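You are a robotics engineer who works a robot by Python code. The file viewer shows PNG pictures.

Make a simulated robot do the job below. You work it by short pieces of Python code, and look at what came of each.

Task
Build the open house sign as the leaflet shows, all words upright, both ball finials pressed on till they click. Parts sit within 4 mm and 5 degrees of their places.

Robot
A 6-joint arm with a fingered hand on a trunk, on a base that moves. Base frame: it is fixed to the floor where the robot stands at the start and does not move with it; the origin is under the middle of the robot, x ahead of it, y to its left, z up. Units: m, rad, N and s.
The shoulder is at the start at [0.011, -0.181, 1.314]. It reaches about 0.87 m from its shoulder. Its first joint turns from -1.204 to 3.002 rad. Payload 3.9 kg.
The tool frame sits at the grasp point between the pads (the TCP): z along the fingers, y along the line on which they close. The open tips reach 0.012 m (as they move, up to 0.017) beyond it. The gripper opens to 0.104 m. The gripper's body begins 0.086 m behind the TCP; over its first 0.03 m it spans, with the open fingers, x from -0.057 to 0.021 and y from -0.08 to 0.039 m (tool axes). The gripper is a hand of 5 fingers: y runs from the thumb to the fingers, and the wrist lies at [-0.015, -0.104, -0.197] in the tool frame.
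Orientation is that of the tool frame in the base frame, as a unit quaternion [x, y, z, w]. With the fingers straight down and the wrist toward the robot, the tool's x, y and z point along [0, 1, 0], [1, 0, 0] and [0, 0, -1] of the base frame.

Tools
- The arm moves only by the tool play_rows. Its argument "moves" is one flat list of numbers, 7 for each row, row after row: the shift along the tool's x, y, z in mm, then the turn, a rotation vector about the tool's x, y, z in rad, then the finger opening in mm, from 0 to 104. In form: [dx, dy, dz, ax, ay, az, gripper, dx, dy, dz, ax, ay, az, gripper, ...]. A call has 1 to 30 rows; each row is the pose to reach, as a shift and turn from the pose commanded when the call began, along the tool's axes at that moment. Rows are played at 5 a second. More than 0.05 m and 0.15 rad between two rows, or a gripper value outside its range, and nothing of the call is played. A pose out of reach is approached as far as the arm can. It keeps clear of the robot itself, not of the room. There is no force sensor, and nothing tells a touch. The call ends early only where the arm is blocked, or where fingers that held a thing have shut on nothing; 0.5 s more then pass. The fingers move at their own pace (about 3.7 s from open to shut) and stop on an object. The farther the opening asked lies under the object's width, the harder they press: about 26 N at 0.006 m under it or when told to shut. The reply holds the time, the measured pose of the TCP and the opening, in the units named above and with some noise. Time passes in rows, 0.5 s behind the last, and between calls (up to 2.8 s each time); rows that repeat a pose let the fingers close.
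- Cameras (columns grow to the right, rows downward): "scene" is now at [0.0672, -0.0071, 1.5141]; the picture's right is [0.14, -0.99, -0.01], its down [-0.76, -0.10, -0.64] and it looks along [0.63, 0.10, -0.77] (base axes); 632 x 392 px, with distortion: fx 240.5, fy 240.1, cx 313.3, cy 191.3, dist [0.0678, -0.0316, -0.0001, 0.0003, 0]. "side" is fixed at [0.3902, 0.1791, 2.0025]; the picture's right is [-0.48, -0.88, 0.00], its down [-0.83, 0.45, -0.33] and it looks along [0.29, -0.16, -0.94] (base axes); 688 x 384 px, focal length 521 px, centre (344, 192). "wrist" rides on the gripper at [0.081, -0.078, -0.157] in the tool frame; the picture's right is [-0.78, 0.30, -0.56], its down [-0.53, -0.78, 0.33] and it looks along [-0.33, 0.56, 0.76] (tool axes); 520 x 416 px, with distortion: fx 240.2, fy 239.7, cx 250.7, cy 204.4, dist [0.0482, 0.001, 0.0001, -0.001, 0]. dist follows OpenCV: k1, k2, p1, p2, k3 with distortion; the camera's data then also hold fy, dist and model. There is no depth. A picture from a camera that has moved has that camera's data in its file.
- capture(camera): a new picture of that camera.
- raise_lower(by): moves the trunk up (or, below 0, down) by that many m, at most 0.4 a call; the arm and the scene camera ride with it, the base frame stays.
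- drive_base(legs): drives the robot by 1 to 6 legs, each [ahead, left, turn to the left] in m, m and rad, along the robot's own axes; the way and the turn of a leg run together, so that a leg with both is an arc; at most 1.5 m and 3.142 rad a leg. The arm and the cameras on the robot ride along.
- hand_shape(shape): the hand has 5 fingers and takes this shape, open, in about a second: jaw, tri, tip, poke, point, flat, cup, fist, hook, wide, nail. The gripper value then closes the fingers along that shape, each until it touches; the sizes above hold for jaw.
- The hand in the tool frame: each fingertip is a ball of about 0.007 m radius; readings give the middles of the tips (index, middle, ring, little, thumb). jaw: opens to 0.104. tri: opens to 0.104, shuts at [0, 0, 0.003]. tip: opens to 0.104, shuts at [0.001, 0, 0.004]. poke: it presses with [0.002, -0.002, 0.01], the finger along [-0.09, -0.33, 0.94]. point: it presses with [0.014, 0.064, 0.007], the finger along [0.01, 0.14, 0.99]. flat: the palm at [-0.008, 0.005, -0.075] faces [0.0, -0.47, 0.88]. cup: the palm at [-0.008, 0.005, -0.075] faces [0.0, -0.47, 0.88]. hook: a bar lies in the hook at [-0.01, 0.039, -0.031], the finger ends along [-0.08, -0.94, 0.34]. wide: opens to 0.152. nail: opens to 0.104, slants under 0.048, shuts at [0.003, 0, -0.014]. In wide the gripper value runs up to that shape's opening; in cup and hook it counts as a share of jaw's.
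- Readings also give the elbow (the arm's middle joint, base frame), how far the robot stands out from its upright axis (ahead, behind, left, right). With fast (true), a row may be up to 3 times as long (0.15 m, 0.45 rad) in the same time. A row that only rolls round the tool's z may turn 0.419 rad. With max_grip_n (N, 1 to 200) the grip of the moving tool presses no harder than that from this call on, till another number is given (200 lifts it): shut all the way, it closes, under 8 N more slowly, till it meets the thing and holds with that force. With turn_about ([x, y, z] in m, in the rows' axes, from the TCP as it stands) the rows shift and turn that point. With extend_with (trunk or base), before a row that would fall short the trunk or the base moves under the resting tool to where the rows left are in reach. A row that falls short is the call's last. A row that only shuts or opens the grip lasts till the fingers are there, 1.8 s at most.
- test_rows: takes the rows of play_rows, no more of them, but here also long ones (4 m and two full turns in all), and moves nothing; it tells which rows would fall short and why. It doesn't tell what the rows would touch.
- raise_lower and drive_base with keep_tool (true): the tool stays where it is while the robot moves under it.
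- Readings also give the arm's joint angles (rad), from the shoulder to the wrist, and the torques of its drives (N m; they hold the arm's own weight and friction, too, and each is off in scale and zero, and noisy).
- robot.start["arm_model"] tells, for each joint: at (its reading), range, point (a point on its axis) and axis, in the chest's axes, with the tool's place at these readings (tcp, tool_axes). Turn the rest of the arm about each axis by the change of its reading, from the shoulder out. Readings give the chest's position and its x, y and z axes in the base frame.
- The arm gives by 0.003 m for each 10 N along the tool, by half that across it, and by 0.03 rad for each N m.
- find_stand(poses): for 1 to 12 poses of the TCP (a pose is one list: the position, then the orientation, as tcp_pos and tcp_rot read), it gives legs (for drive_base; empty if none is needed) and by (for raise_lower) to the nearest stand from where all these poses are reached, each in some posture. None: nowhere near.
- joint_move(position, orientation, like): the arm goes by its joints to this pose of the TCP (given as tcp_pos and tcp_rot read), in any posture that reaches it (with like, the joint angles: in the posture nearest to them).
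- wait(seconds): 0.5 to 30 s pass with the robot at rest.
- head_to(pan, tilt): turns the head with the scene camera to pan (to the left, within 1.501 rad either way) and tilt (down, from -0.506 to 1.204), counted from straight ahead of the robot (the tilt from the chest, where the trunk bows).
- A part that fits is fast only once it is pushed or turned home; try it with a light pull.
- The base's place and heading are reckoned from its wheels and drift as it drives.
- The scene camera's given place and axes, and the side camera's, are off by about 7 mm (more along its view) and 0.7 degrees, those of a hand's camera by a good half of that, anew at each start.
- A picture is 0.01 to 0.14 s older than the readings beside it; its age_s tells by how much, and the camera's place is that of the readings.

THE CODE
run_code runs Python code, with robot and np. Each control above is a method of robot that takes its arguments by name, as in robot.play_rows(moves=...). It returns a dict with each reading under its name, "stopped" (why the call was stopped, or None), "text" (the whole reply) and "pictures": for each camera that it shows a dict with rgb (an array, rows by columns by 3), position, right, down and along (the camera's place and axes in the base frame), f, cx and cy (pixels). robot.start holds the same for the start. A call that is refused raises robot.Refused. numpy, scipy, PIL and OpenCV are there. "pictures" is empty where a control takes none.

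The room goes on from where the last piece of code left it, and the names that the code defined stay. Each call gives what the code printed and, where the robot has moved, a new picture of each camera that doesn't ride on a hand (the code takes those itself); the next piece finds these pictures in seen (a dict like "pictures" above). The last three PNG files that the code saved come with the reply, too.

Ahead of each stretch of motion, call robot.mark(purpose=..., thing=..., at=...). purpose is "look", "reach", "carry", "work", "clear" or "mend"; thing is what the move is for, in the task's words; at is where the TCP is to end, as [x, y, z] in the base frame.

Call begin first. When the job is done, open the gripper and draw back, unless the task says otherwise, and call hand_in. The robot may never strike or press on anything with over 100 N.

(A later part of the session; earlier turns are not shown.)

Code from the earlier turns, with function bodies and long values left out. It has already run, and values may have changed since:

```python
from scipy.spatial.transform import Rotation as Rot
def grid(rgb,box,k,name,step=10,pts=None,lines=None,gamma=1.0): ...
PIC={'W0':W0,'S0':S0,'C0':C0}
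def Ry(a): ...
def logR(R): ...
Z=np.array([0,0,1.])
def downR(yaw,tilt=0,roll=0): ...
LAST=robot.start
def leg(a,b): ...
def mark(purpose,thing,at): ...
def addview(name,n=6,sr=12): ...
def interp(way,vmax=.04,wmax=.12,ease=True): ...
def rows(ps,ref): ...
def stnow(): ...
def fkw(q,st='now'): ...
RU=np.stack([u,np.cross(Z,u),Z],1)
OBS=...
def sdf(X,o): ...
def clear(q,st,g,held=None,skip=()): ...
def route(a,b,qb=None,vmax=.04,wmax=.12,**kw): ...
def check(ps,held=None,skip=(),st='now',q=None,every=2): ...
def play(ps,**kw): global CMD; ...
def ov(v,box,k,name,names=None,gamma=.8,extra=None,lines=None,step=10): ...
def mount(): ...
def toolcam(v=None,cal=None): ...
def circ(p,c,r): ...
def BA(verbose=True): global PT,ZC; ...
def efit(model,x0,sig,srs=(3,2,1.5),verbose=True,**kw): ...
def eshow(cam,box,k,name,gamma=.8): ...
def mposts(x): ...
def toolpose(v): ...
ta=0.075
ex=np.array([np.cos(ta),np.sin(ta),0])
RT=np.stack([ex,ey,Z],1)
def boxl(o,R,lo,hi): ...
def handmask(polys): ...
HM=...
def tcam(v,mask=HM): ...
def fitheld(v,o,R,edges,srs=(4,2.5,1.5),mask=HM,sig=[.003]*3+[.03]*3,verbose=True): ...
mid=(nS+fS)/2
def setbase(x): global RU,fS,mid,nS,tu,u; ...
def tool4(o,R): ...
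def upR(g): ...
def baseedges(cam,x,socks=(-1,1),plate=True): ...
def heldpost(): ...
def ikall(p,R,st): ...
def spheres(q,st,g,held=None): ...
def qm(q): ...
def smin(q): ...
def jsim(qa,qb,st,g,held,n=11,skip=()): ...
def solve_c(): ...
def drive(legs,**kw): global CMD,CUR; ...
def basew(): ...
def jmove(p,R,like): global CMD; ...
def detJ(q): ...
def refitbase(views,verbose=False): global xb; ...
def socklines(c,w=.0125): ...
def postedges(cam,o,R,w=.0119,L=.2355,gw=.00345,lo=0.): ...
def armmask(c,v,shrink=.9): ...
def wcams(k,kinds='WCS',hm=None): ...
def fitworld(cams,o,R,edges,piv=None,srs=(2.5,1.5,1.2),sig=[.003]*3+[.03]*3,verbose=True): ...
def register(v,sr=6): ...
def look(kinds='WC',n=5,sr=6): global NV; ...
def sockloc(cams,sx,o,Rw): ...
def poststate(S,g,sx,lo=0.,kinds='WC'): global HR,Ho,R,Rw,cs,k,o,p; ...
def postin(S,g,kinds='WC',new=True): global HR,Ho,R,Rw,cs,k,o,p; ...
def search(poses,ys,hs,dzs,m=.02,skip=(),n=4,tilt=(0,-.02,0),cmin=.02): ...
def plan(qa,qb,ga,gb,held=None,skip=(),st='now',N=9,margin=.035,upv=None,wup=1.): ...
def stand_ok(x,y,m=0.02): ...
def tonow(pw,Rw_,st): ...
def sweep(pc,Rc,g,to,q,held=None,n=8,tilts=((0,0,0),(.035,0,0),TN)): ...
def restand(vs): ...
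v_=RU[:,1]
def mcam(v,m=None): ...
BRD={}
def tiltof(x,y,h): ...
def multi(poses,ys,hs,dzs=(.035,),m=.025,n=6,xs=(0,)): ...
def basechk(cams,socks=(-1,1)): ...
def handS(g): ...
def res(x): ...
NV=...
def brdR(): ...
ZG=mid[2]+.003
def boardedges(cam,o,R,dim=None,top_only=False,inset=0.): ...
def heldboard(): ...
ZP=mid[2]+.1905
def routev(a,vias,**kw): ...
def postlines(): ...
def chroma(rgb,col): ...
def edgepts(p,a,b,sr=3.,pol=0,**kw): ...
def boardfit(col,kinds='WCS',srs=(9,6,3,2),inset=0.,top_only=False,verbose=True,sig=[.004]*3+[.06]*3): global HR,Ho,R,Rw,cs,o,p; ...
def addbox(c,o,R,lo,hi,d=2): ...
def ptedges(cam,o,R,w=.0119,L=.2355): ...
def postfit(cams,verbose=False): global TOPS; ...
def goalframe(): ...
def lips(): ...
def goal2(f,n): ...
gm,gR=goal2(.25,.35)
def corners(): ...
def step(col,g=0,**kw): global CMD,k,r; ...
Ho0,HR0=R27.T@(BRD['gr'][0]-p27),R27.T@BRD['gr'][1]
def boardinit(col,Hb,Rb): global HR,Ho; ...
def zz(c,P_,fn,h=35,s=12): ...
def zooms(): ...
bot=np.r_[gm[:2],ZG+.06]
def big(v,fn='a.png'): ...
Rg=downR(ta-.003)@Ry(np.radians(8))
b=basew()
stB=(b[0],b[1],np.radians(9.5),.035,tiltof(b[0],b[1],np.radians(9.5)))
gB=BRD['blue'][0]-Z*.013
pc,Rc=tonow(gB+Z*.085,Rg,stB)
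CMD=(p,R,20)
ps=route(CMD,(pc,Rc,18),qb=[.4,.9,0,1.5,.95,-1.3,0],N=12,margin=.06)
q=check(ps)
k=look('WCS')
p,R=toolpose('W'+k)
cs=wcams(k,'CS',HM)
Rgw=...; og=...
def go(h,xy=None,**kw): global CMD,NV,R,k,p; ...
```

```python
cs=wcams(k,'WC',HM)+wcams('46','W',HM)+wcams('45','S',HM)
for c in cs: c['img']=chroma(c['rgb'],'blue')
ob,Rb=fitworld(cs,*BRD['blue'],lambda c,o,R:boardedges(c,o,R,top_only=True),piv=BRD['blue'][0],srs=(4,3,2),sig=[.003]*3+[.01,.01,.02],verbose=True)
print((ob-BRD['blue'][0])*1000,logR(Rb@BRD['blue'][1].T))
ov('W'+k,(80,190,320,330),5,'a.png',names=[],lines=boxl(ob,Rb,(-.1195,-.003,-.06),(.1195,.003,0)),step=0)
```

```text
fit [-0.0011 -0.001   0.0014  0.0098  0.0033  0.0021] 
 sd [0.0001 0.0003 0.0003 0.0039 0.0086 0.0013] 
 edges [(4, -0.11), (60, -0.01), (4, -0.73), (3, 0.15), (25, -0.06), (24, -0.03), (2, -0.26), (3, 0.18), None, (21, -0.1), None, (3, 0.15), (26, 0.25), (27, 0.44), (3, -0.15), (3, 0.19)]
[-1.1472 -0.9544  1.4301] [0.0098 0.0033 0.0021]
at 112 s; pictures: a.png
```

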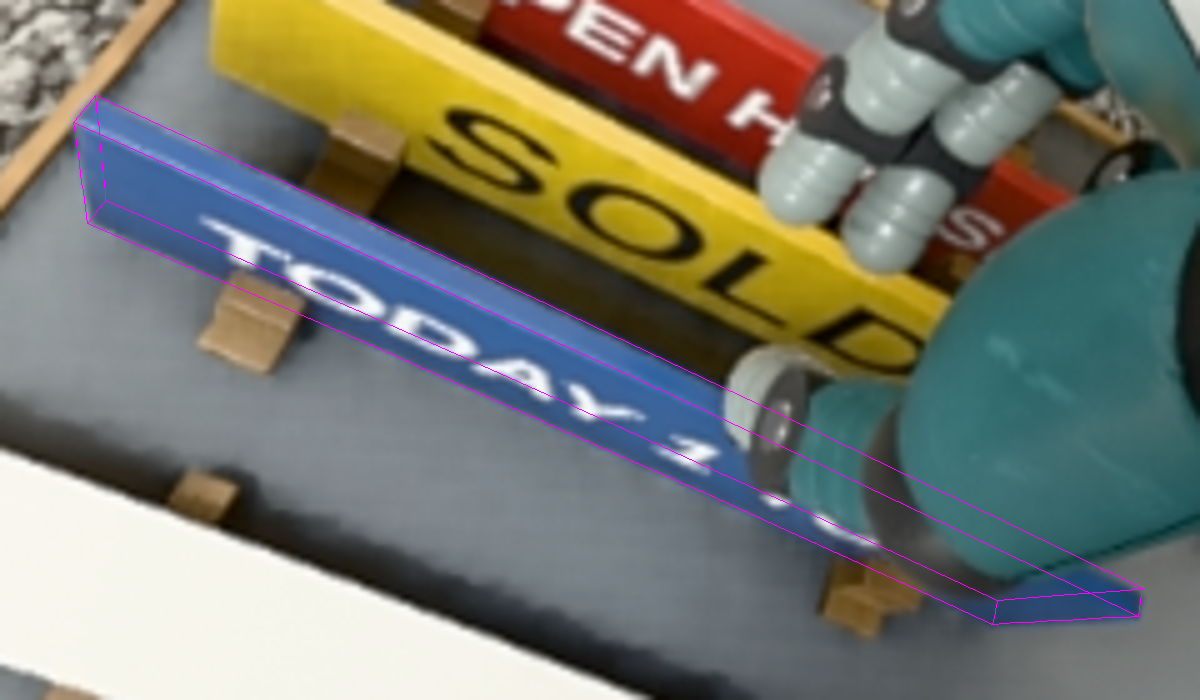

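```python
BRD['blue']=(ob,Rb)
Rg=downR(ta+.002)@Ry(np.radians(8))
gB=ob-Rg@np.array([-.0005,-.0007,-.0145]); print(gB)
ps=interp([CMD,(gB+Z*.034,Rg,18)],vmax=.025); r=play(ps)
k=look('WC'); p,R=toolpose('W'+k); print((p-CMD[0])@RT*1000,logR(R@Rg.T))
def chk(col,hm=None):
    cs=wcams(k,'W',HM if hm is None else hm)
    for c in cs: c['img']=chroma(c['rgb'],col)
    o2,R2=fitworld(cs,*BRD[col],lambda c,o,R:boardedges(c,o,R,top_only=True),piv=BRD[col][0],srs=(6,3,2),sig=[.003,.003,.0003]+[.002,.002,.02],verbose=False)
    print('board seen off by',(o2-BRD[col][0])@RT*1000,logR(R2@BRD[col][1].T)); return o2,R2
o2,R2=chk('blue'); big('W'+k)
```

```text
[ 0.6423 -0.073   0.9748]
stopped None | t 113.7 tcp [0.6404, -0.0744, 1.009] [0.677, 0.733, 0.05, -0.054] grip 0.0194 
 q [0.202, 0.878, 0.0, 1.662, 0.881, -1.194, 0.208] tau [14.42, 12.56, 0.51, 4.58, -0.65, 0.57, -0.1] 
 base [0.0899, 0.3403, 0.176] trunk [-0.451, 0.006] chest [0.0433, 0.2887, 1.3503]
 err vs cmd mm [-0.8293  1.4591  0.7776] rot [ 0.0064  0.0005 -0.0025] []
{"joints allow a turn about the tool's z of": [2.094, -1.222]}
W48 19 VN [-0.0014  0.0003 -0.0008  0.0003 -0.0017 -0.0003]
C48 249 VN [ 0.     -0.0001  0.0002  0.0003 -0.0009  0.0006]
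[ 0.3531  2.2424 -0.5897] [ 0.0049  0.0011 -0.0015]
board seen off by [-0.5088  0.0647  0.297 ] [-0.0005  0.0003 -0.0028]
at 114 s; pictures: scene, side, a.png
```

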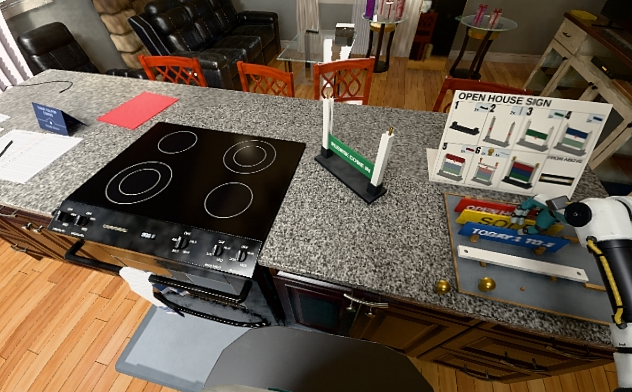

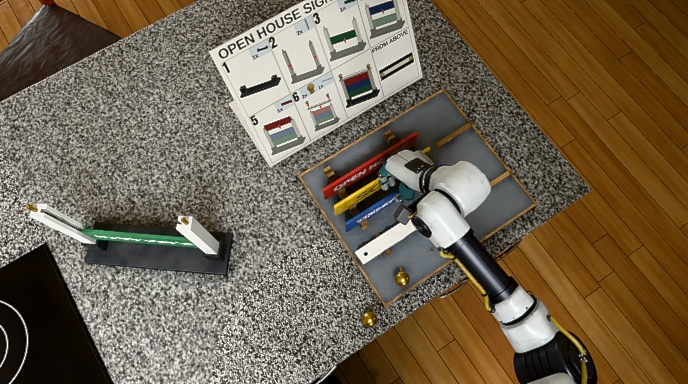

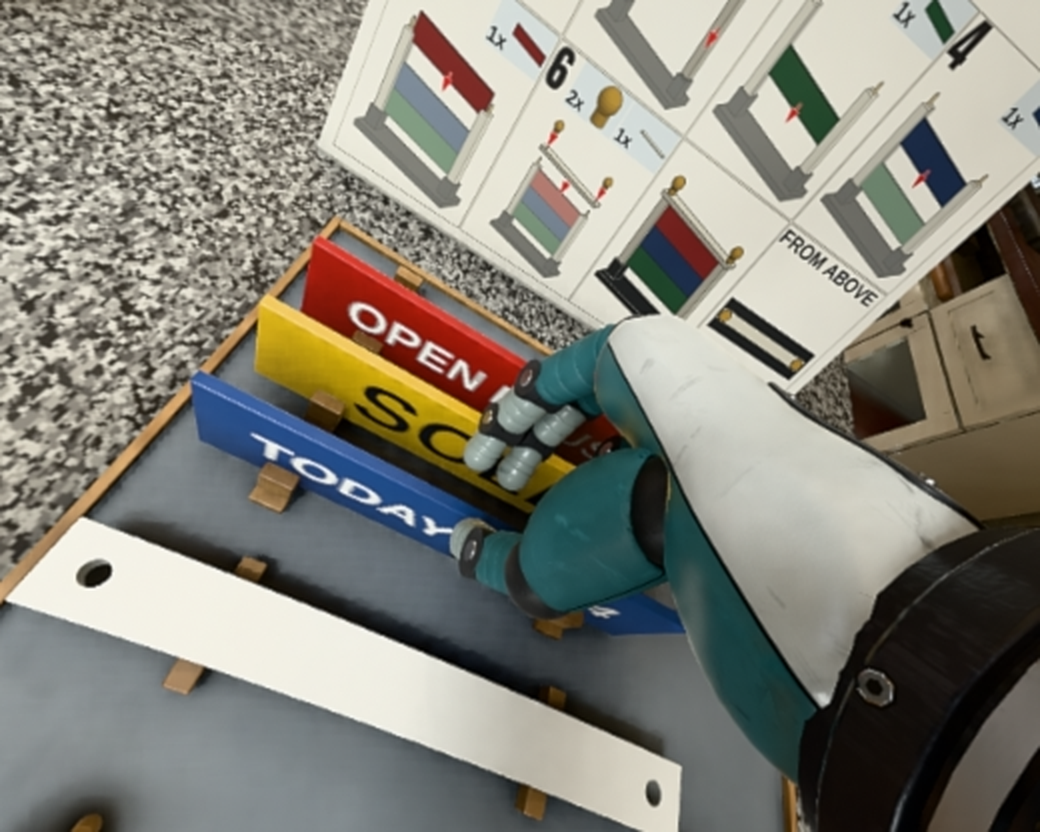

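```python
Rg=downR(ta+.001)@Ry(np.radians(8))
gB=o2-Rg@np.array([-.0005,-.0005,-.0138])
CMD=(p,R,18)
ps=[(gB+Z*.026-ex*.001,Rg,18),(gB+Z*.013-ex*.0015,Rg,18),(gB+Z*.003-ex*.001,Rg,18),(gB,Rg,18),(gB,Rg,0)]
check(ps,skip=('blue',),every=1)
r=play(ps,max_grip_n=8); print([r['fingertips'][i] for i in (0,1,4)])
k=look('WCS'); p,R=toolpose('W'+k); Ho,HR=R.T@(o2-p),R.T@R2
boardfit('blue',kinds='W',top_only=True,verbose=False,srs=(5,3,2),sig=[.002,.002,.0005,.01,.005,.05]); print(Ho,logR(HR@HR0.T)@HR0); big('W'+k)
```

```text
0 [ 0.641 -0.073  1.002] [ 0.15  0.91  1.68  0.9  -1.15  0.22] err 0.0000 clear 0.018 yel 1
1 [ 0.64  -0.073  0.989] [ 0.15  0.89  1.66  0.88 -1.13  0.21] err 0.0000 clear 0.009 yel 6
2 [ 0.641 -0.073  0.979] [ 0.15  0.87  1.64  0.87 -1.12  0.19] err 0.0000 clear 0.005 yel 6
3 [ 0.642 -0.073  0.976] [ 0.15  0.86  1.63  0.86 -1.12  0.18] err 0.0001 clear 0.004 yel 6
4 [ 0.642 -0.073  0.976] [ 0.15  0.86  1.63  0.86 -1.12  0.18] err 0.0001 clear 0.012 yel 6
stopped None | t 116.7 tcp [0.6408, -0.0759, 0.9779] [0.676, 0.733, 0.047, -0.052] grip 0.0019 
 q [0.18, 0.834, 0.0, 1.609, 0.85, -1.138, 0.159] tau [14.63, 12.11, 0.45, 4.41, -0.73, 0.52, -0.19] 
 base [0.0899, 0.3404, 0.176] trunk [-0.451, 0.006] chest [0.0434, 0.2888, 1.3503]
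 err vs cmd mm [0.262  0.007  2.6892] rot [-0.0006  0.0016  0.0001] []
{"joints allow a turn about the tool's z of": [2.443, -1.047]}
[[0.0084, 0.0073, 0.0039], [-0.009, 0.007, 0.0022], [0.0002, -0.0093, 0.0037]]
W49 11 VN [-0.0007 -0.0003 -0.0004  0.0001 -0.0035  0.0002]
C49 250 VN [ 0.0001  0.0001  0.0002  0.0005 -0.001   0.0006]
in-hand change [-1.3037  6.5191 -0.1904] [ 0.0114  0.0006 -0.0777]
tool err [-0.3045  0.2324  0.9708] [-0.0004 -0.0004  0.0017]
far corner [-393.7521  -67.4662 -234.6536] near corner [-568.8808 -230.0854 -237.0837] rot [ 0.0089 -0.0077  0.7484]
[-0.0018  0.0064 -0.013 ] [ 0.0022 -0.0117  0.0702]
at 117 s; pictures: scene, side, a.png
```

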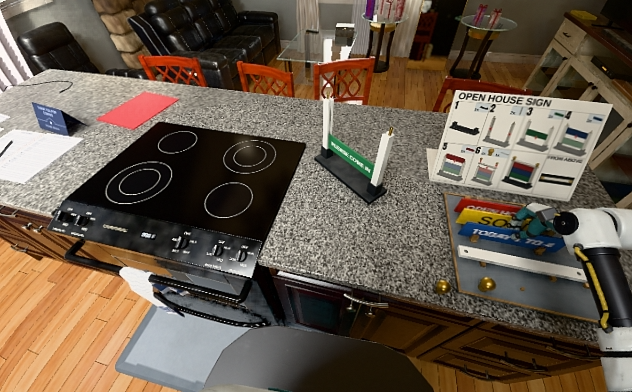

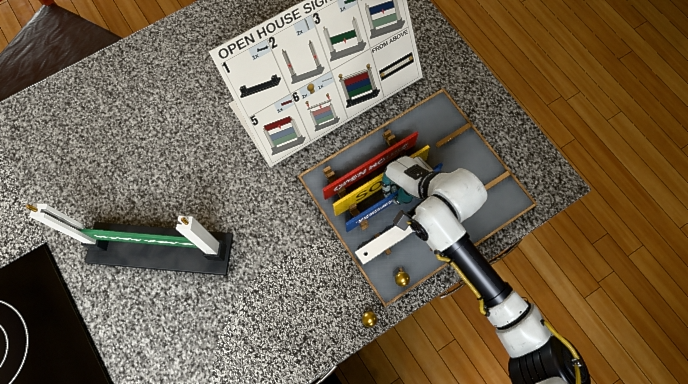

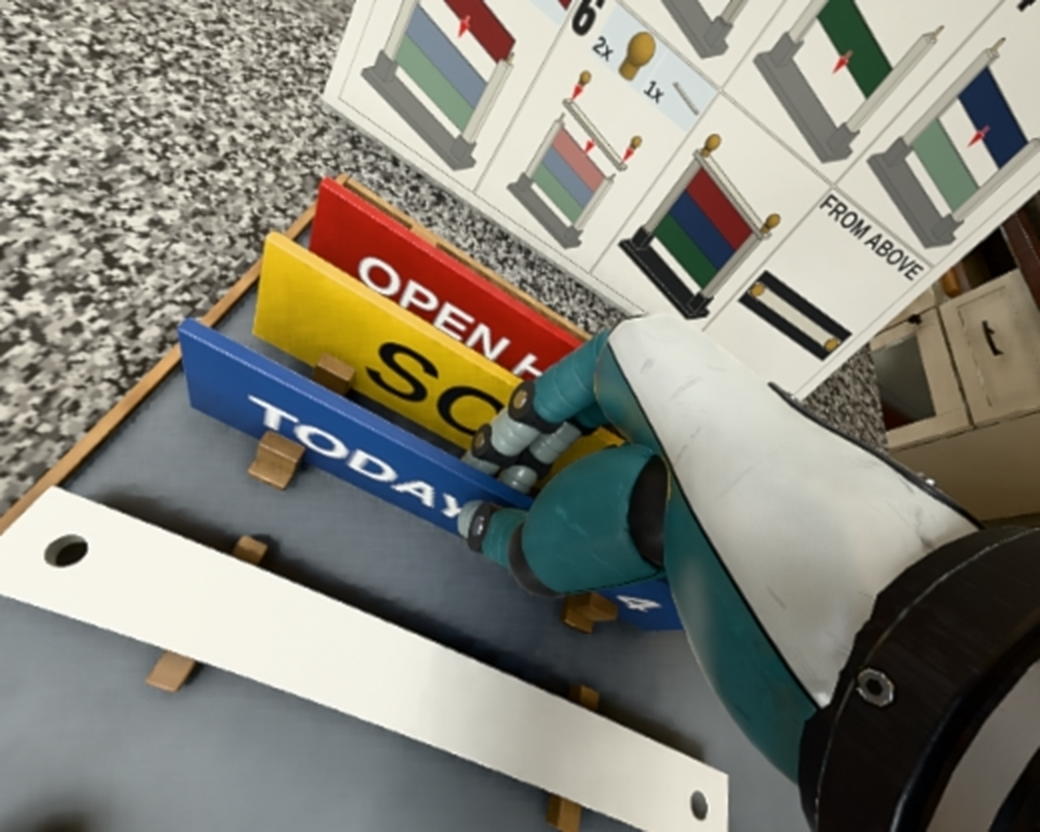

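```python
def chroma(rgb,col):
    a=rgb.astype(np.float32); R_,G_,B_=a[...,0],a[...,1],a[...,2]
    return np.clip({'gr':G_-.35*R_-.65*B_,'blue':B_-.75*G_-.25*R_,'red':R_-1.3*G_+.3*B_}[col]*2,-25,400)
Ho,HR=R.T@(o2-p),R.T@R2; HoB,HRB=Ho.copy(),HR.copy(); print(Ho)
OBS.pop('blue')
mark('carry','blue board',tool4(np.r_[gm[:2],ZG+.12],gR)[0])
CMD=(p,R,0)
ps=[(p+Z*z,R,0) for z in (.006,.016,.032,.058,.082,.097)]
r=play(ps); print([r['fingertips'][i] for i in (0,1,4)])
k=look('WCS'); boardfit('blue',verbose=False,srs=(6,4,3,2)); print(Ho,logR(HR@HR0.T)@HR0); big('W'+k)
b=basew(); to=(b[0],b[1],np.radians(23)); sweep(p,R,0,to,np.array(LAST['joint angles']),heldboard(),tilts=(tiltof(*to),))
```

```text
[-0.0005 -0.0001 -0.0128]
stopped None | t 118.5 tcp [0.6401, -0.0771, 1.074] [0.676, 0.733, 0.047, -0.052] grip 0.002 
 q [0.26, 0.984, 0.0, 1.747, 0.963, -1.293, 0.286] tau [15.15, 12.92, 0.37, 3.6, -0.81, 0.62, -0.21] 
 base [0.0899, 0.3404, 0.176] trunk [-0.451, 0.006] chest [0.0435, 0.2888, 1.3503]
 err vs cmd mm [-0.0713 -0.9546  0.8198] rot [-0.0007  0.0021 -0.0017] []
{"joints allow a turn about the tool's z of": [1.571, -1.396]}
[[0.0084, 0.0073, 0.0039], [-0.0083, 0.0074, 0.0035], [0.0002, -0.0093, 0.0037]]
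W50 46 VN [-0.0004  0.0015 -0.0003  0.0015 -0.0017 -0.0001]
C50 249 VN [ 0.0001  0.0002  0.      0.0006 -0.0009  0.0005]
in-hand change [-0.5111 -1.0634  0.0672] [-0.0084 -0.0023 -0.0552]
tool err [-0.16    0.4438  0.7032] [ 0.0007  0.0002 -0.0009]
far corner [-395.4114  -63.7062 -137.4529] near corner [-574.6877 -221.7506 -139.1746] rot [-0.0074 -0.0107  0.7225]
[-0.0011 -0.0012 -0.0128] [-0.0143 -0.0089  0.0452]
[0.093 0.345] [ 0.641 -0.073  1.074] | e0 q2 1.04 q6 -1.24 0.047 yel
[0.093 0.345] [ 0.654 -0.055  1.074] | e0 q2 1.03 q6 -1.25 0.038 yel
[0.093 0.345] [ 0.667 -0.036  1.074] | e0 q2 1.03 q6 -1.25 0.035 yel
[0.093 0.345] [ 0.679 -0.017  1.074] | e0 q2 1.02 q6 -1.26 0.036 yel
[0.093 0.345] [0.691 0.002 1.074] | e0 q2 1.01 q6 -1.26 0.036 red
[0.093 0.345] [0.702 0.022 1.074] | e0 q2 1.00 q6 -1.27 0.035 red
[0.093 0.345] [0.712 0.042 1.074] | e0 q2 1.00 q6 -1.27 0.036 red
[0.093 0.345] [0.722 0.063 1.074] | e0 q2 0.99 q6 -1.28 0.037 red
at 118 s; pictures: scene, side, a.png
```

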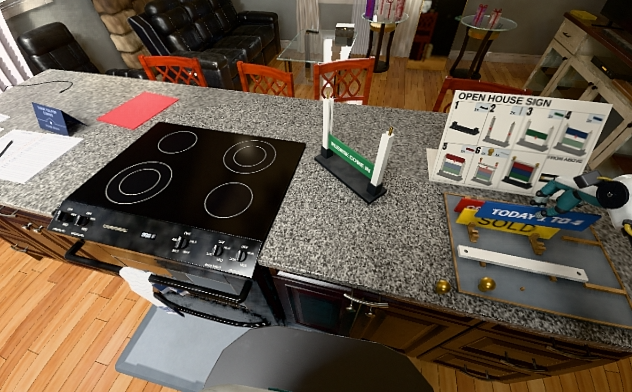

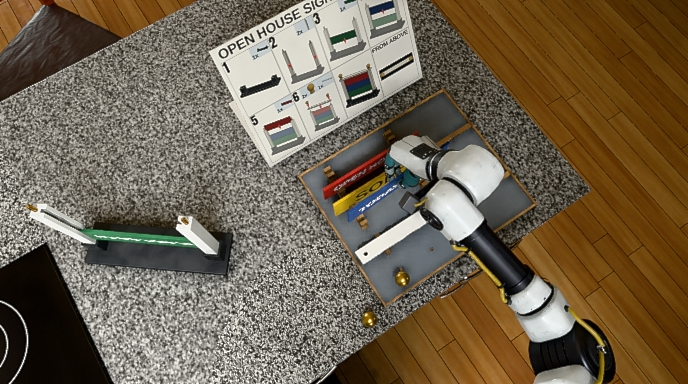

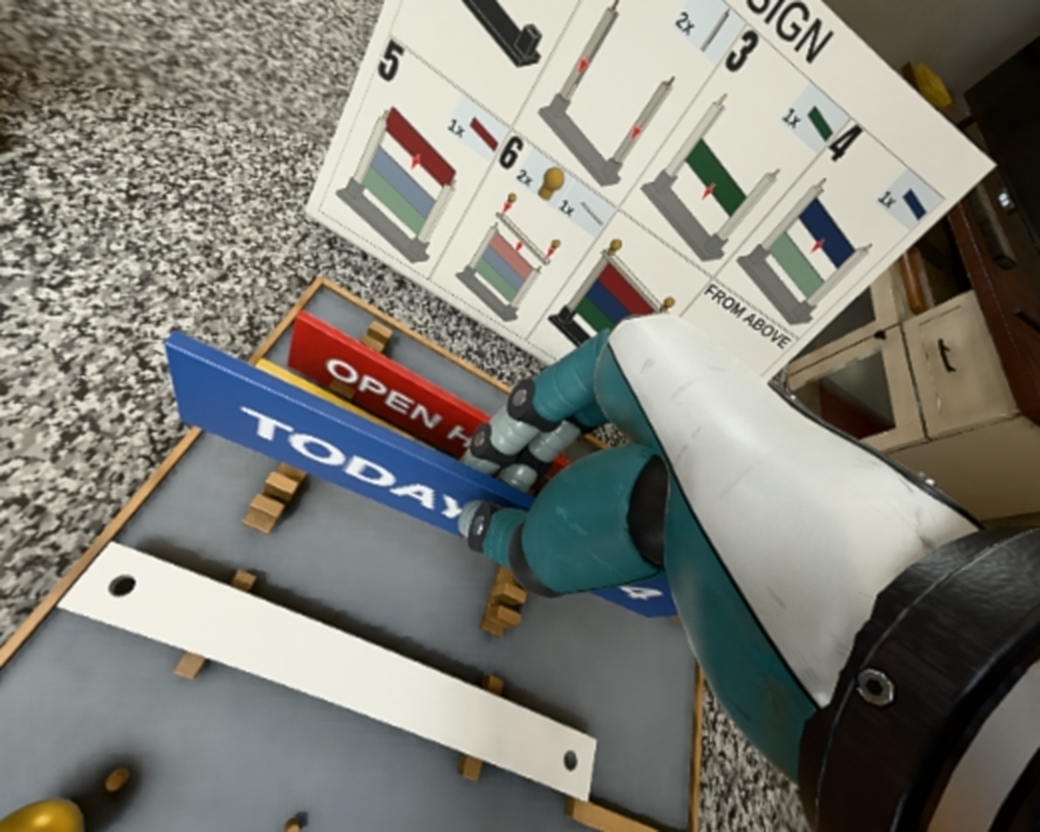

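```python
go(23)
boardfit('blue',verbose=False,srs=(6,4,3,2)); print(Ho,logR(HR@HR0.T)@HR0)
CMD=(p,R,0)
top=np.r_[gm[:2],ZP+.06]
ps=routev(CMD,[(*tool4(top+.045*Z-v_*.035,gR),0),(*tool4(top+.038*Z,gR),0)],qb=[1.25,-.2,0,.8,-.6,-1.62,1.05],held=heldboard(),N=12,upv=HR[:,2],wup=2.,margin=.04)
print(len(ps)); q=check(ps,heldboard()); print(robot.test_rows(moves=rows(ps,CMD))['text'])
```

```text
stopped None | t 120.4 tcp [0.7224, 0.0647, 1.0763] [0.583, 0.81, 0.045, -0.056] grip 0.002 
 q [0.295, 0.958, 0.0, 1.676, 0.97, -1.286, 0.225] tau [16.54, 12.32, 0.49, 3.81, -0.65, 0.51, -0.08] 
 base [0.091, 0.3387, 0.418] trunk [-0.451, 0.006] chest [0.0421, 0.2871, 1.3522]
 chest z axis [-0.0146, -0.0305, 0.9994]
W51 174 (array([-0.0006,  0.0002]), np.float64(0.9406017661094666))
C51 263 (array([-0.0002, -0.0029]), np.float64(0.7661551237106323))
stand 7 [ 0.0037  0.0048 -0.0005 -0.0006  0.     -0.0052] {'W51': (174, array([ 0.0003,  0.0005,  0.0004,  0.0008,  0.0013, -0.0014])), 'C51': (269, array([-0.0006, -0.0001,  0.0002,  0.0004, -0.0014, -0.0008]))} [0.0947 0.3435 0.4128]
tool [0.7239 0.0684 1.0755]
in-hand change [0.7186 0.7522 0.4685] [ 0.011  -0.0071  0.0021]
tool err [0. 0. 0.] [0. 0. 0.]
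far corner [-252.1874  -34.6516 -137.5658] near corner [-388.6393 -230.8706 -137.7092] rot [-0.0057 -0.0037  0.9632]
[-0.0003 -0.0004 -0.0123] [-0.003  -0.0021  0.0446]
14
0 [0.733 0.073 1.075] [ 0.31  0.92  1.68  0.91 -1.3   0.26] err 0.0000 clear 0.040 red 22
2 [0.774 0.102 1.082] [ 0.54  0.66  1.54  0.55 -1.44  0.34] err 0.0001 clear 0.068 red 20
4 [0.813 0.155 1.113] [ 0.78  0.41  1.34  0.15 -1.51  0.45] err 0.0001 clear 0.082 postN 32
6 [0.836 0.217 1.153] [ 0.98  0.22  1.13 -0.15 -1.52  0.6 ] err 0.0001 clear 0.086 pinN 38
8 [0.845 0.281 1.195] [ 1.16  0.07  0.89 -0.37 -1.52  0.78] err 0.0001 clear 0.080 pinN 10
10 [0.837 0.347 1.234] [ 1.33 -0.06  0.63 -0.51 -1.53  0.99] err 0.0000 clear 0.054 postF 32
12 [0.808 0.399 1.254] [ 1.37 -0.17  0.6  -0.61 -1.6   1.12] err 0.0001 clear 0.018 pinN 16
13 [0.795 0.408 1.251] [ 1.33 -0.2   0.68 -0.63 -1.64  1.11] err 0.0000 clear 0.014 pinN 16
every row is in reach
fingertips at the last pose, as now bent (base frame): [[0.808, 0.408, 1.245], [0.798, 0.393, 1.243], [0.773, 0.381, 1.309], [0.764, 0.372, 1.313], [0.789, 0.41, 1.245]]
at 120 s; pictures: scene, side
```

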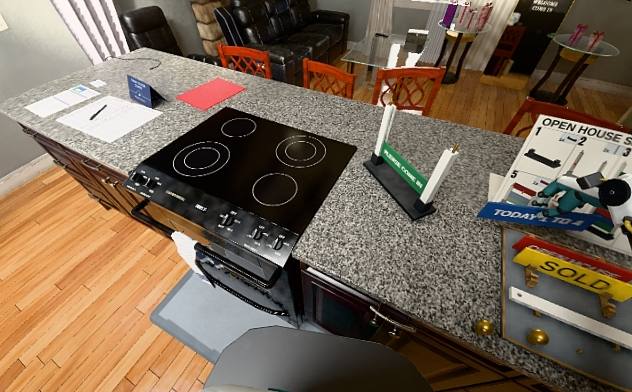

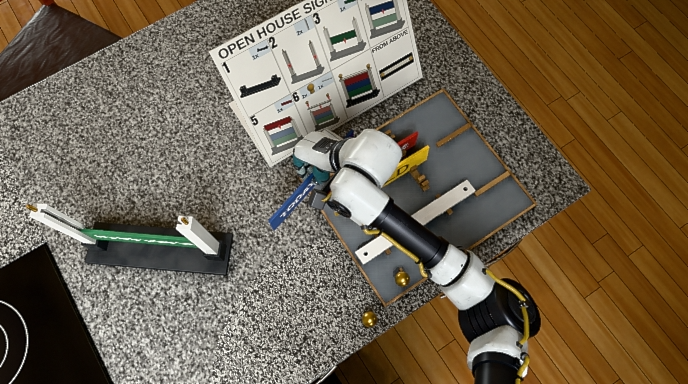

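```python
def playc(ps,dp,dw=(0,0,0),**kw):
    """as play, with the arm's known sag made up for along the way"""
    global CMD
    P_=np.array([CMD[0]]+[a[0] for a in ps]); s=np.cumsum(np.linalg.norm(np.diff(P_,axis=0),axis=1)); s/=s[-1]
    r=play([(a[0]+f*np.array(dp),Rot.from_rotvec(f*np.array(dw)).as_matrix()@a[1],a[2]) for a,f in zip(ps,s)],**kw); CMD=ps[-1]; return r
ps=routev(CMD,[(*tool4(top+.045*Z-v_*.035,gR),0),(*tool4(top+.034*Z,gR),0)],qb=[1.25,-.2,0,.8,-.6,-1.62,1.05],held=heldboard(),N=12,upv=HR[:,2],wup=2.,margin=.04,vmax=.035)
r=playc(ps,(-.0005,.0024,.0063),(.012,-.008,-.003)); print([r['fingertips'][i] for i in (0,1,4)])
k=look('WCS'); boardfit('blue',verbose=False,srs=(6,4,3,2)); big('W'+k)
```

```text
stopped None | t 123.8 tcp [0.7943, 0.408, 1.246] [0.892, 0.446, 0.056, -0.034] grip 0.0012 
 q [1.361, -0.182, 0.0, 0.579, -0.602, -1.602, 1.14] tau [30.83, -1.63, 0.37, 6.0, -1.1, 0.27, -0.21] 
 base [0.091, 0.3387, 0.418] trunk [-0.451, 0.006] chest [0.0446, 0.2923, 1.3519]
 err vs cmd mm [ 3.6755 -0.0374 -7.9966] rot [-0.0123  0.0226  0.0007] []
{"joints allow a turn about the tool's z of": [0.524, -2.269]}
[[0.0086, 0.0061, 0.0048], [-0.0081, 0.0073, 0.0045], [-0.0002, -0.0102, 0.003]]
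W52 223 VN [-0.0005  0.0012 -0.0009  0.0014 -0.0019  0.0005]
C52 111 VN [-0.0007  0.0002 -0.0002  0.0006 -0.0016 -0.001 ]
in-hand change [1.1389 0.2681 2.1949] [ 0.0025  0.0028 -0.0094]
tool err [ 4.3189  0.0504 -2.4493] [ 0.0125  0.0067 -0.0013]
far corner [124.8208   1.6525  29.1054] near corner [-114.1699   -0.265    29.9887] rot [0.0135 0.0038 0.008 ]
at 124 s; pictures: scene, side, a.png
```

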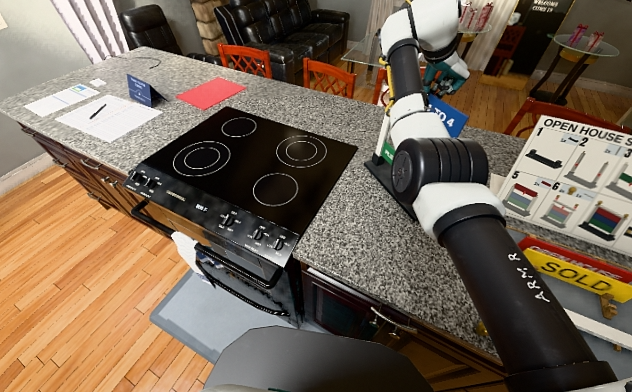

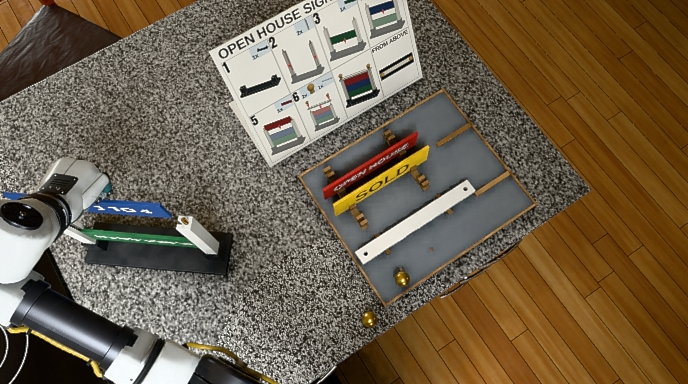

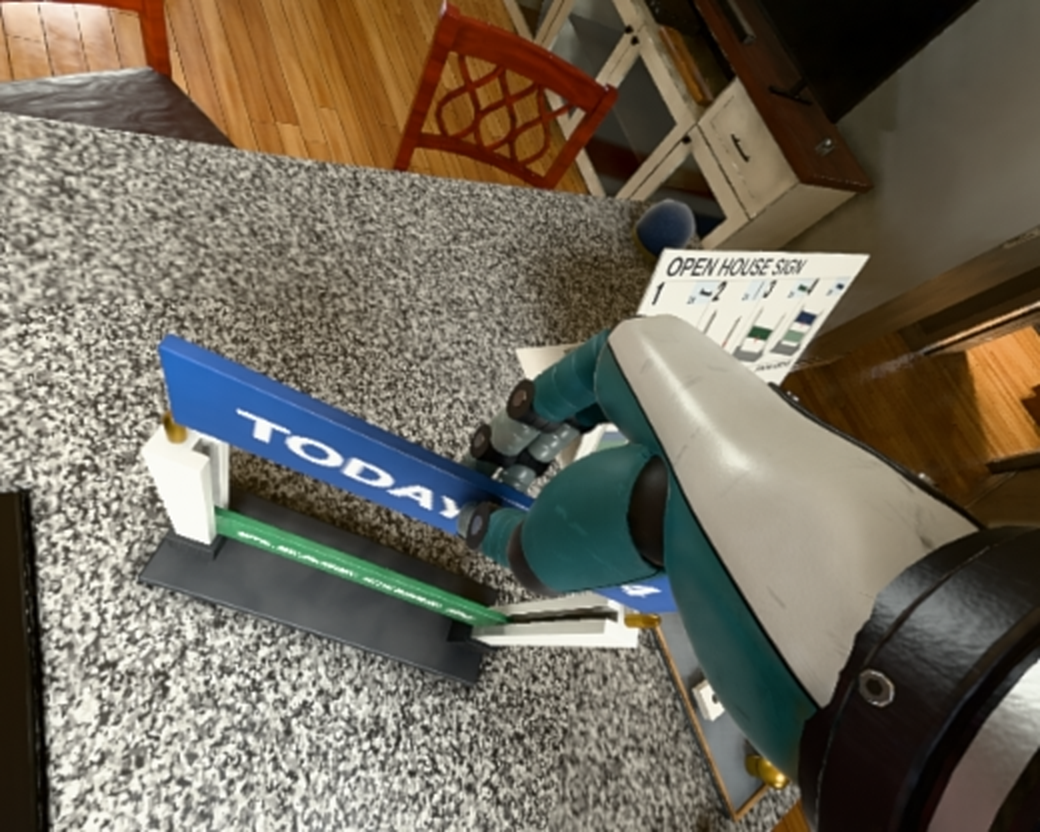

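```python
gm,gR=goal2(.25,.6)
CMD=(p,R,0)
ps=[(*tool4(gm+Z*(.06+x/1000),gR),0) for x in (26,17,8,3)]
r=play(ps); print([r['fingertips'][i] for i in (0,1,4)])
k=look('WCS'); boardfit('blue',verbose=False,srs=(6,4,3,2)); print(corners()); lips(); zooms()
```

```text
stopped None | t 125.0 tcp [0.7933, 0.4021, 1.2222] [0.895, 0.441, 0.064, -0.027] grip 0.0012 
 q [1.269, -0.187, 0.0, 0.688, -0.637, -1.6, 1.134] tau [29.9, -2.02, 0.47, 6.19, -1.19, 0.41, -0.13] 
 base [0.091, 0.3387, 0.418] trunk [-0.451, 0.006] chest [0.0448, 0.2918, 1.3519]
 err vs cmd mm [ 3.3297 -2.5992  3.4931] rot [-0.0024 -0.006  -0.0046] []
{"joints allow a turn about the tool's z of": [0.524, -2.269]}
[[0.0086, 0.0061, 0.0048], [-0.0081, 0.0073, 0.0045], [-0.0002, -0.0102, 0.003]]
W53 212 VN [-0.0001  0.0024 -0.0012  0.0003 -0.001  -0.0022]
C53 107 VN [-0.0004  0.0003 -0.0003  0.0007 -0.0016 -0.0009]
in-hand change [-0.5355 -0.4367 -0.9474] [-0.0022  0.0067 -0.0029]
tool err [-0.6646 -1.1406  3.244 ] [-0.0041 -0.0023 -0.0011]
far corner [118.4493  -0.6161   8.15  ] near corner [-120.5416   -0.6169    6.0635] rot [-0.0071 -0.0087 -0.    ]
(array([118.7007,  -0.8639,   8.15  ]), array([-120.2899,   -1.2214,    6.0635]))
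groove centres by lips [0.78 0.49]
at 125 s; pictures: scene, side, a.png, b.png, c.png
```

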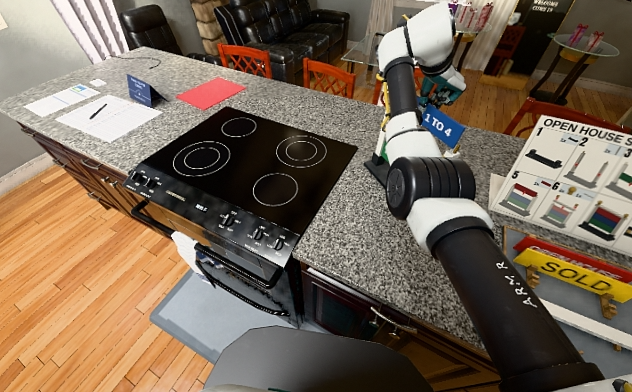

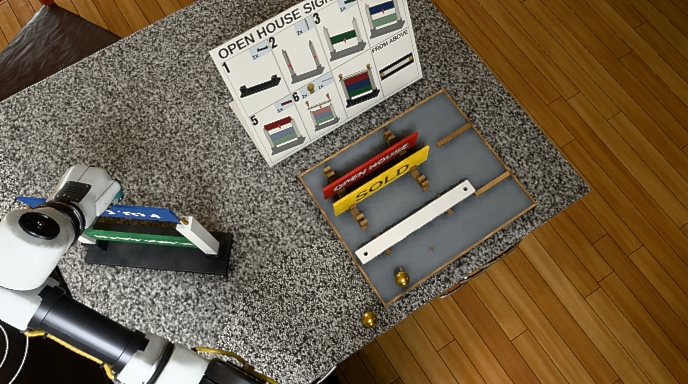

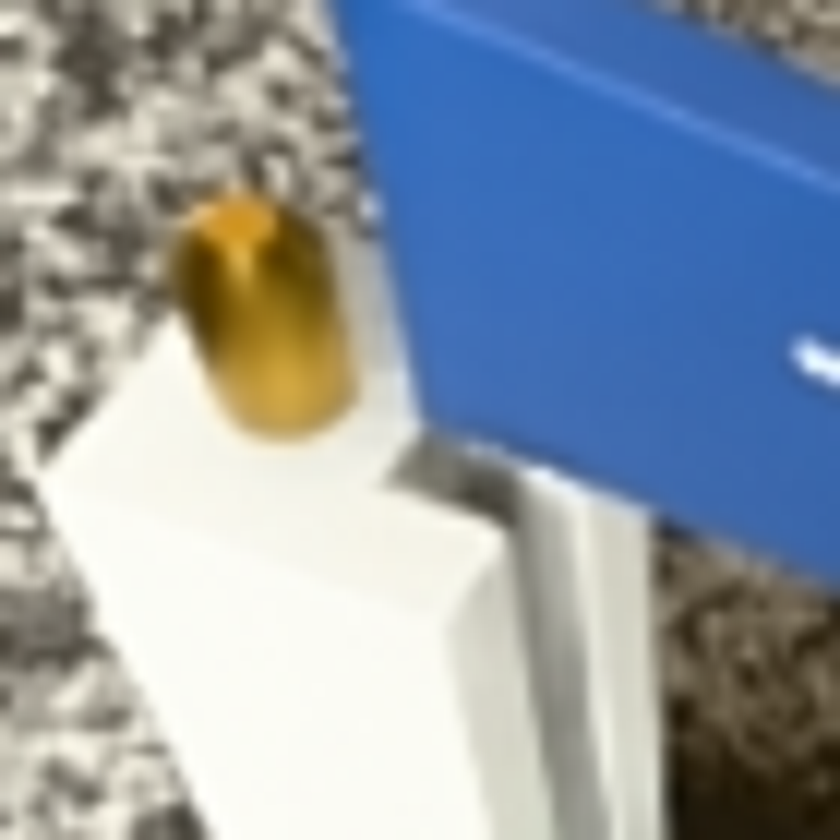

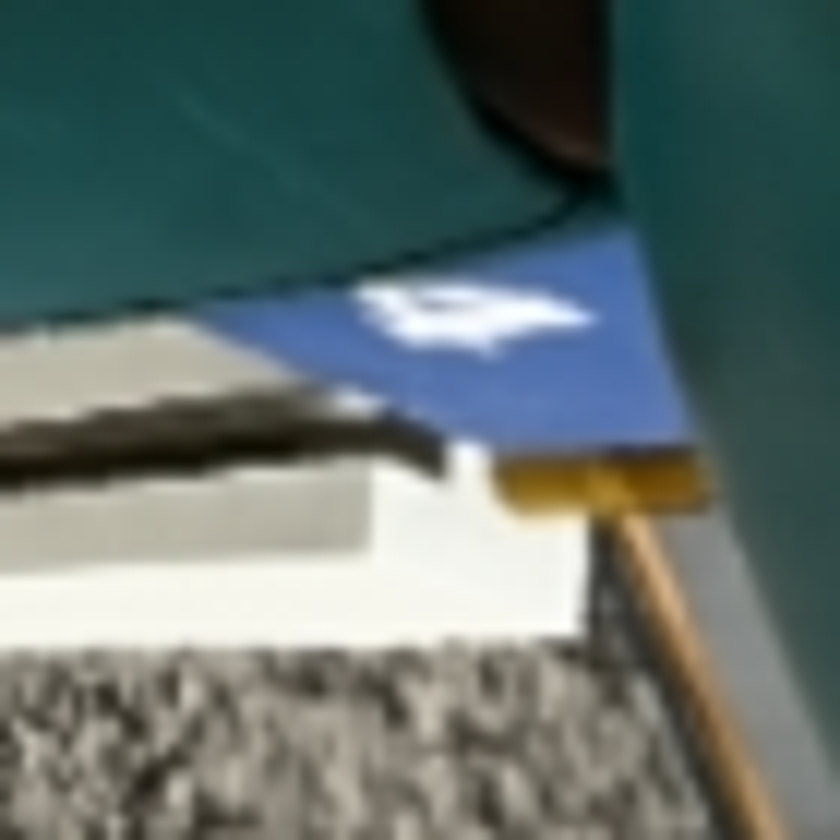

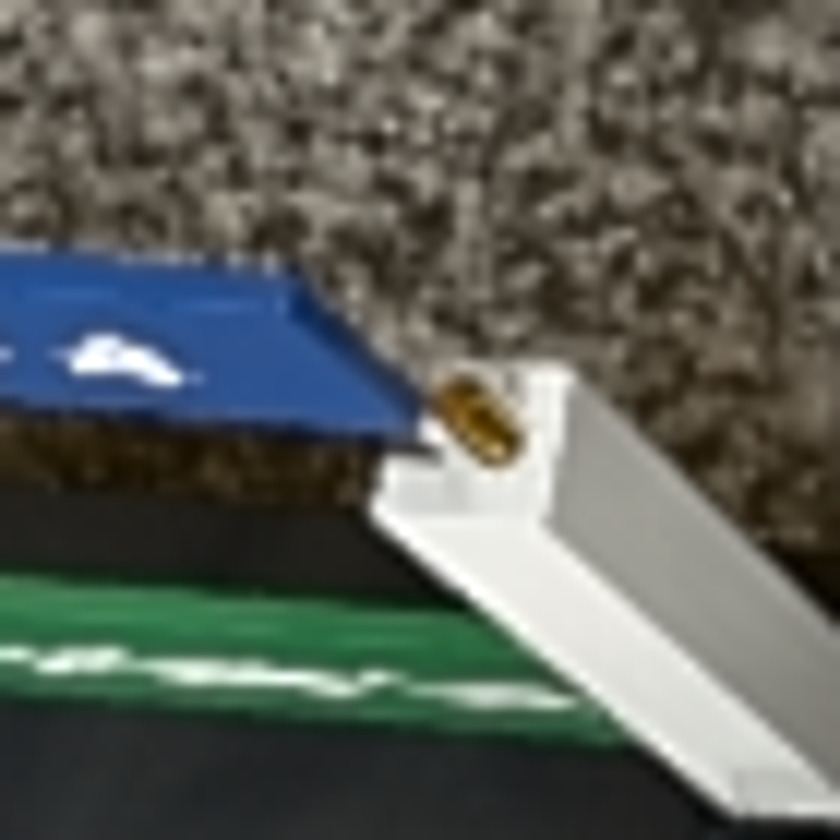

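```python
gm,gR=goal2(.6,.6)
CMD=(p,R,0)
ps=[(*tool4(gm+Z*(.06+x/1000),gR),0) for x in (4,1.2,-1.5,-5)]
r=play(ps); print([r['fingertips'][i] for i in (0,1,4)])
k=look('WCS'); boardfit('blue',verbose=False,srs=(6,4,3,2)); print(corners()); zooms()
```

```text
stopped None | t 126.1 tcp [0.7914, 0.405, 1.21] [0.893, 0.444, 0.06, -0.029] grip 0.0012 
 q [1.255, -0.187, 0.0, 0.674, -0.635, -1.585, 1.14] tau [29.82, -2.38, 0.53, 6.05, -1.2, 0.4, -0.1] 
 base [0.091, 0.3387, 0.418] trunk [-0.451, 0.006] chest [0.0448, 0.2918, 1.3519]
 err vs cmd mm [ 0.9057 -0.0074  0.1657] rot [ 0.0011 -0.0036  0.0041] []
{"joints allow a turn about the tool's z of": [0.524, -2.269]}
[[0.0086, 0.0061, 0.0048], [-0.0081, 0.0073, 0.0045], [-0.0002, -0.0102, 0.003]]
W54 214 VN [-0.0005  0.0017 -0.0012 -0.0004 -0.0014 -0.0012]
C54 110 VN [-0.0005  0.0002 -0.0002  0.0007 -0.0017 -0.0009]
in-hand change [0.0726 0.1227 0.2501] [0.0006 0.0062 0.0022]
tool err [1.0103 0.6734 0.2839] [-0.0015 -0.0015  0.0066]
far corner [120.7969   1.6328  -4.0311] near corner [-118.1935    0.5563   -5.8796] rot [-0.001  -0.0077  0.0045]
(array([121.0469,   1.0328,  -4.0311]), array([-117.9435,   -0.0437,   -5.8796]))
at 126 s; pictures: scene, side, a.png, b.png, c.png
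```

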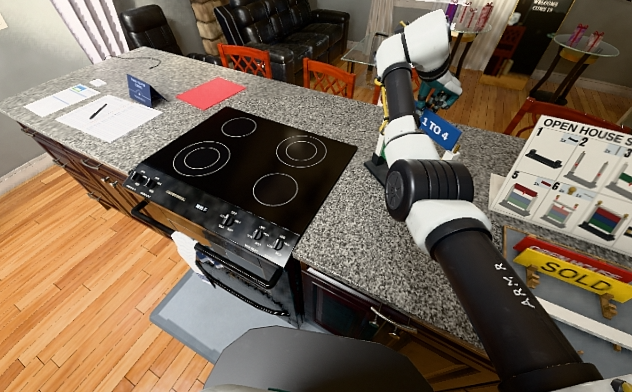

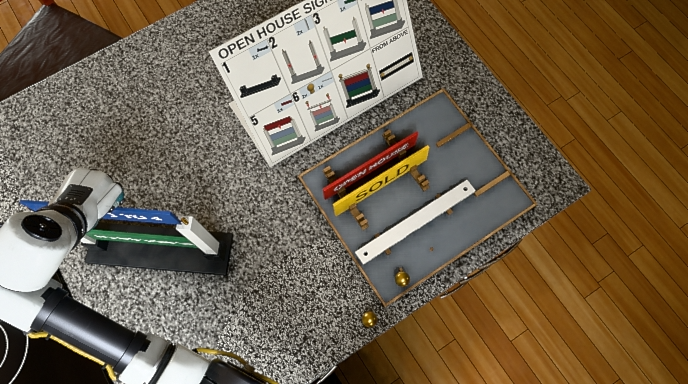

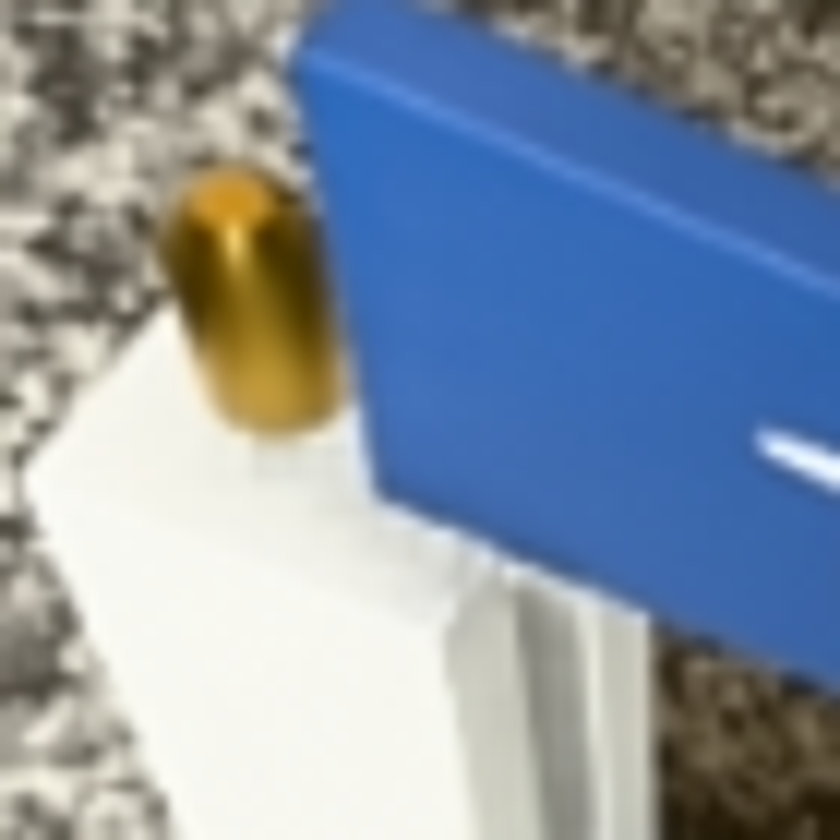

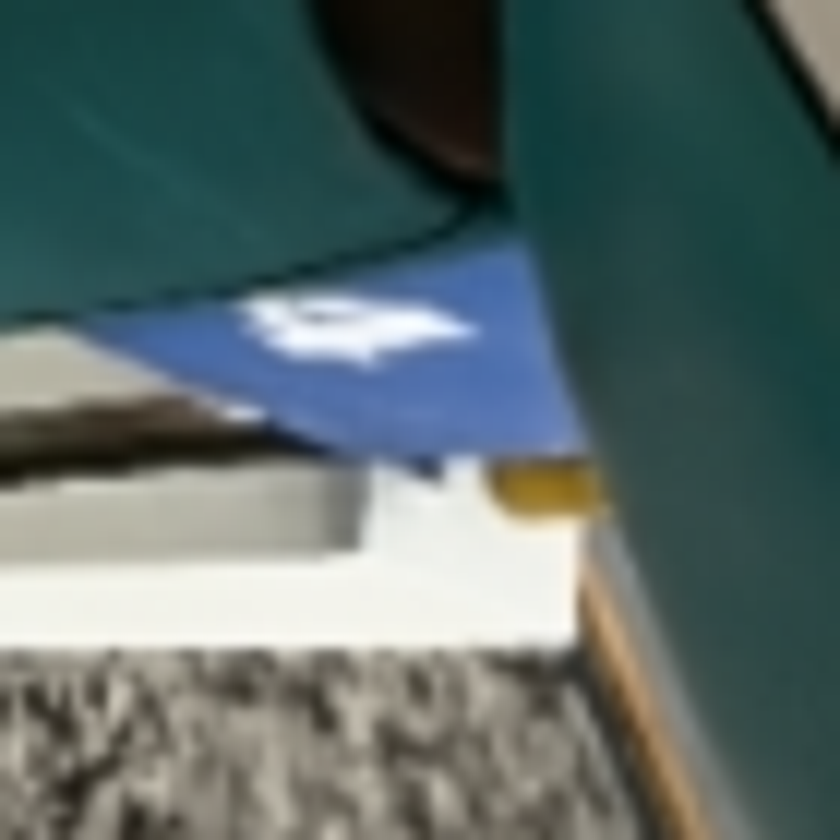

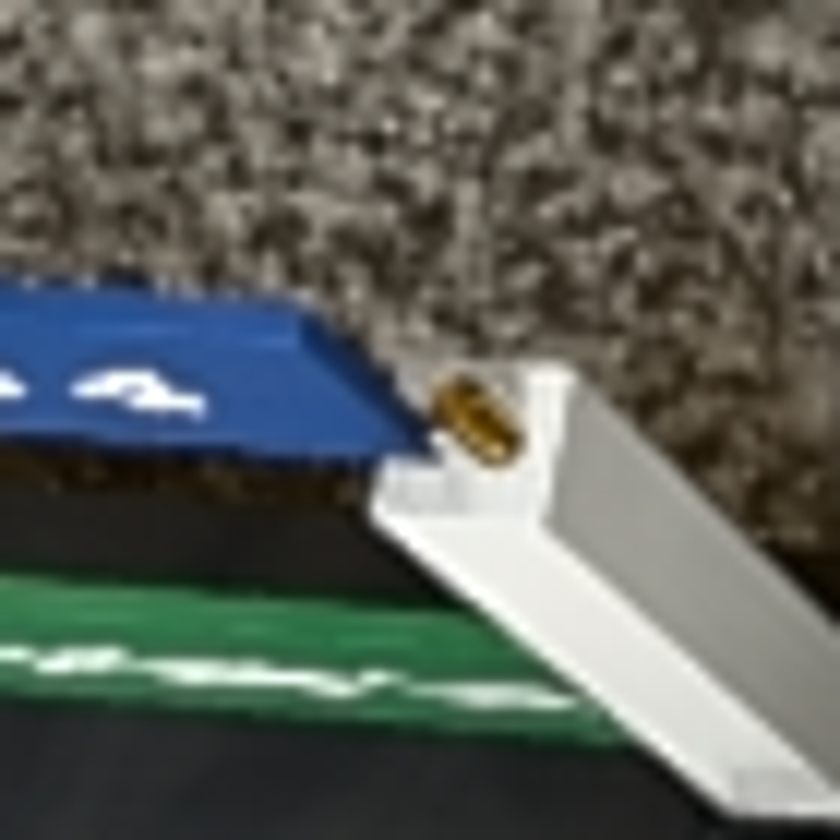

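```python
gm,gR=goal2(-.3,.55)
CMD=(p,R,0)
ps=[(*tool4(gm+Z*(.06+x/1000),gR),0) for x in (-4.5,-6.5,-9)]
r=play(ps); print([r['fingertips'][i] for i in (0,1,4)])
k=look('WCS'); boardfit('blue',verbose=False,srs=(4,3,2)); print(corners()); zooms()
```

```text
stopped None | t 127.0 tcp [0.7923, 0.403, 1.2052] [0.896, 0.439, 0.058, -0.029] grip 0.0012 
 q [1.248, -0.185, 0.0, 0.674, -0.635, -1.585, 1.152] tau [31.21, -1.42, 0.42, 5.81, -1.15, 0.41, -0.1] 
 base [0.091, 0.3387, 0.418] trunk [-0.451, 0.006] chest [0.0448, 0.2918, 1.3519]
 err vs cmd mm [ 1.5953 -1.6806 -0.8659] rot [ 0.0052 -0.0025 -0.0059] []
{"joints allow a turn about the tool's z of": [0.524, -2.269]}
[[0.0086, 0.0061, 0.0048], [-0.0081, 0.0073, 0.0045], [-0.0002, -0.0102, 0.003]]
W55 216 VN [-0.001   0.0017 -0.0008  0.0006 -0.0033  0.0005]
C55 112 VN [-0.0005  0.0003 -0.0003  0.0008 -0.0016 -0.0009]
in-hand change [ 0.1084 -0.0169 -0.032 ] [ 0.0003 -0.0073 -0.0022]
tool err [-0.3265  0.167  -1.0604] [ 0.0021 -0.0072 -0.0024]
far corner [118.9442  -0.0183 -10.0354] near corner [-120.0541    0.8936  -10.005 ] rot [ 0.0026  0.0001 -0.0038]
(array([119.1939,   0.2887, -10.0354]), array([-119.8061,    0.3343,  -10.005 ]))
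at 127 s; pictures: scene, side, a.png, b.png, c.png
```

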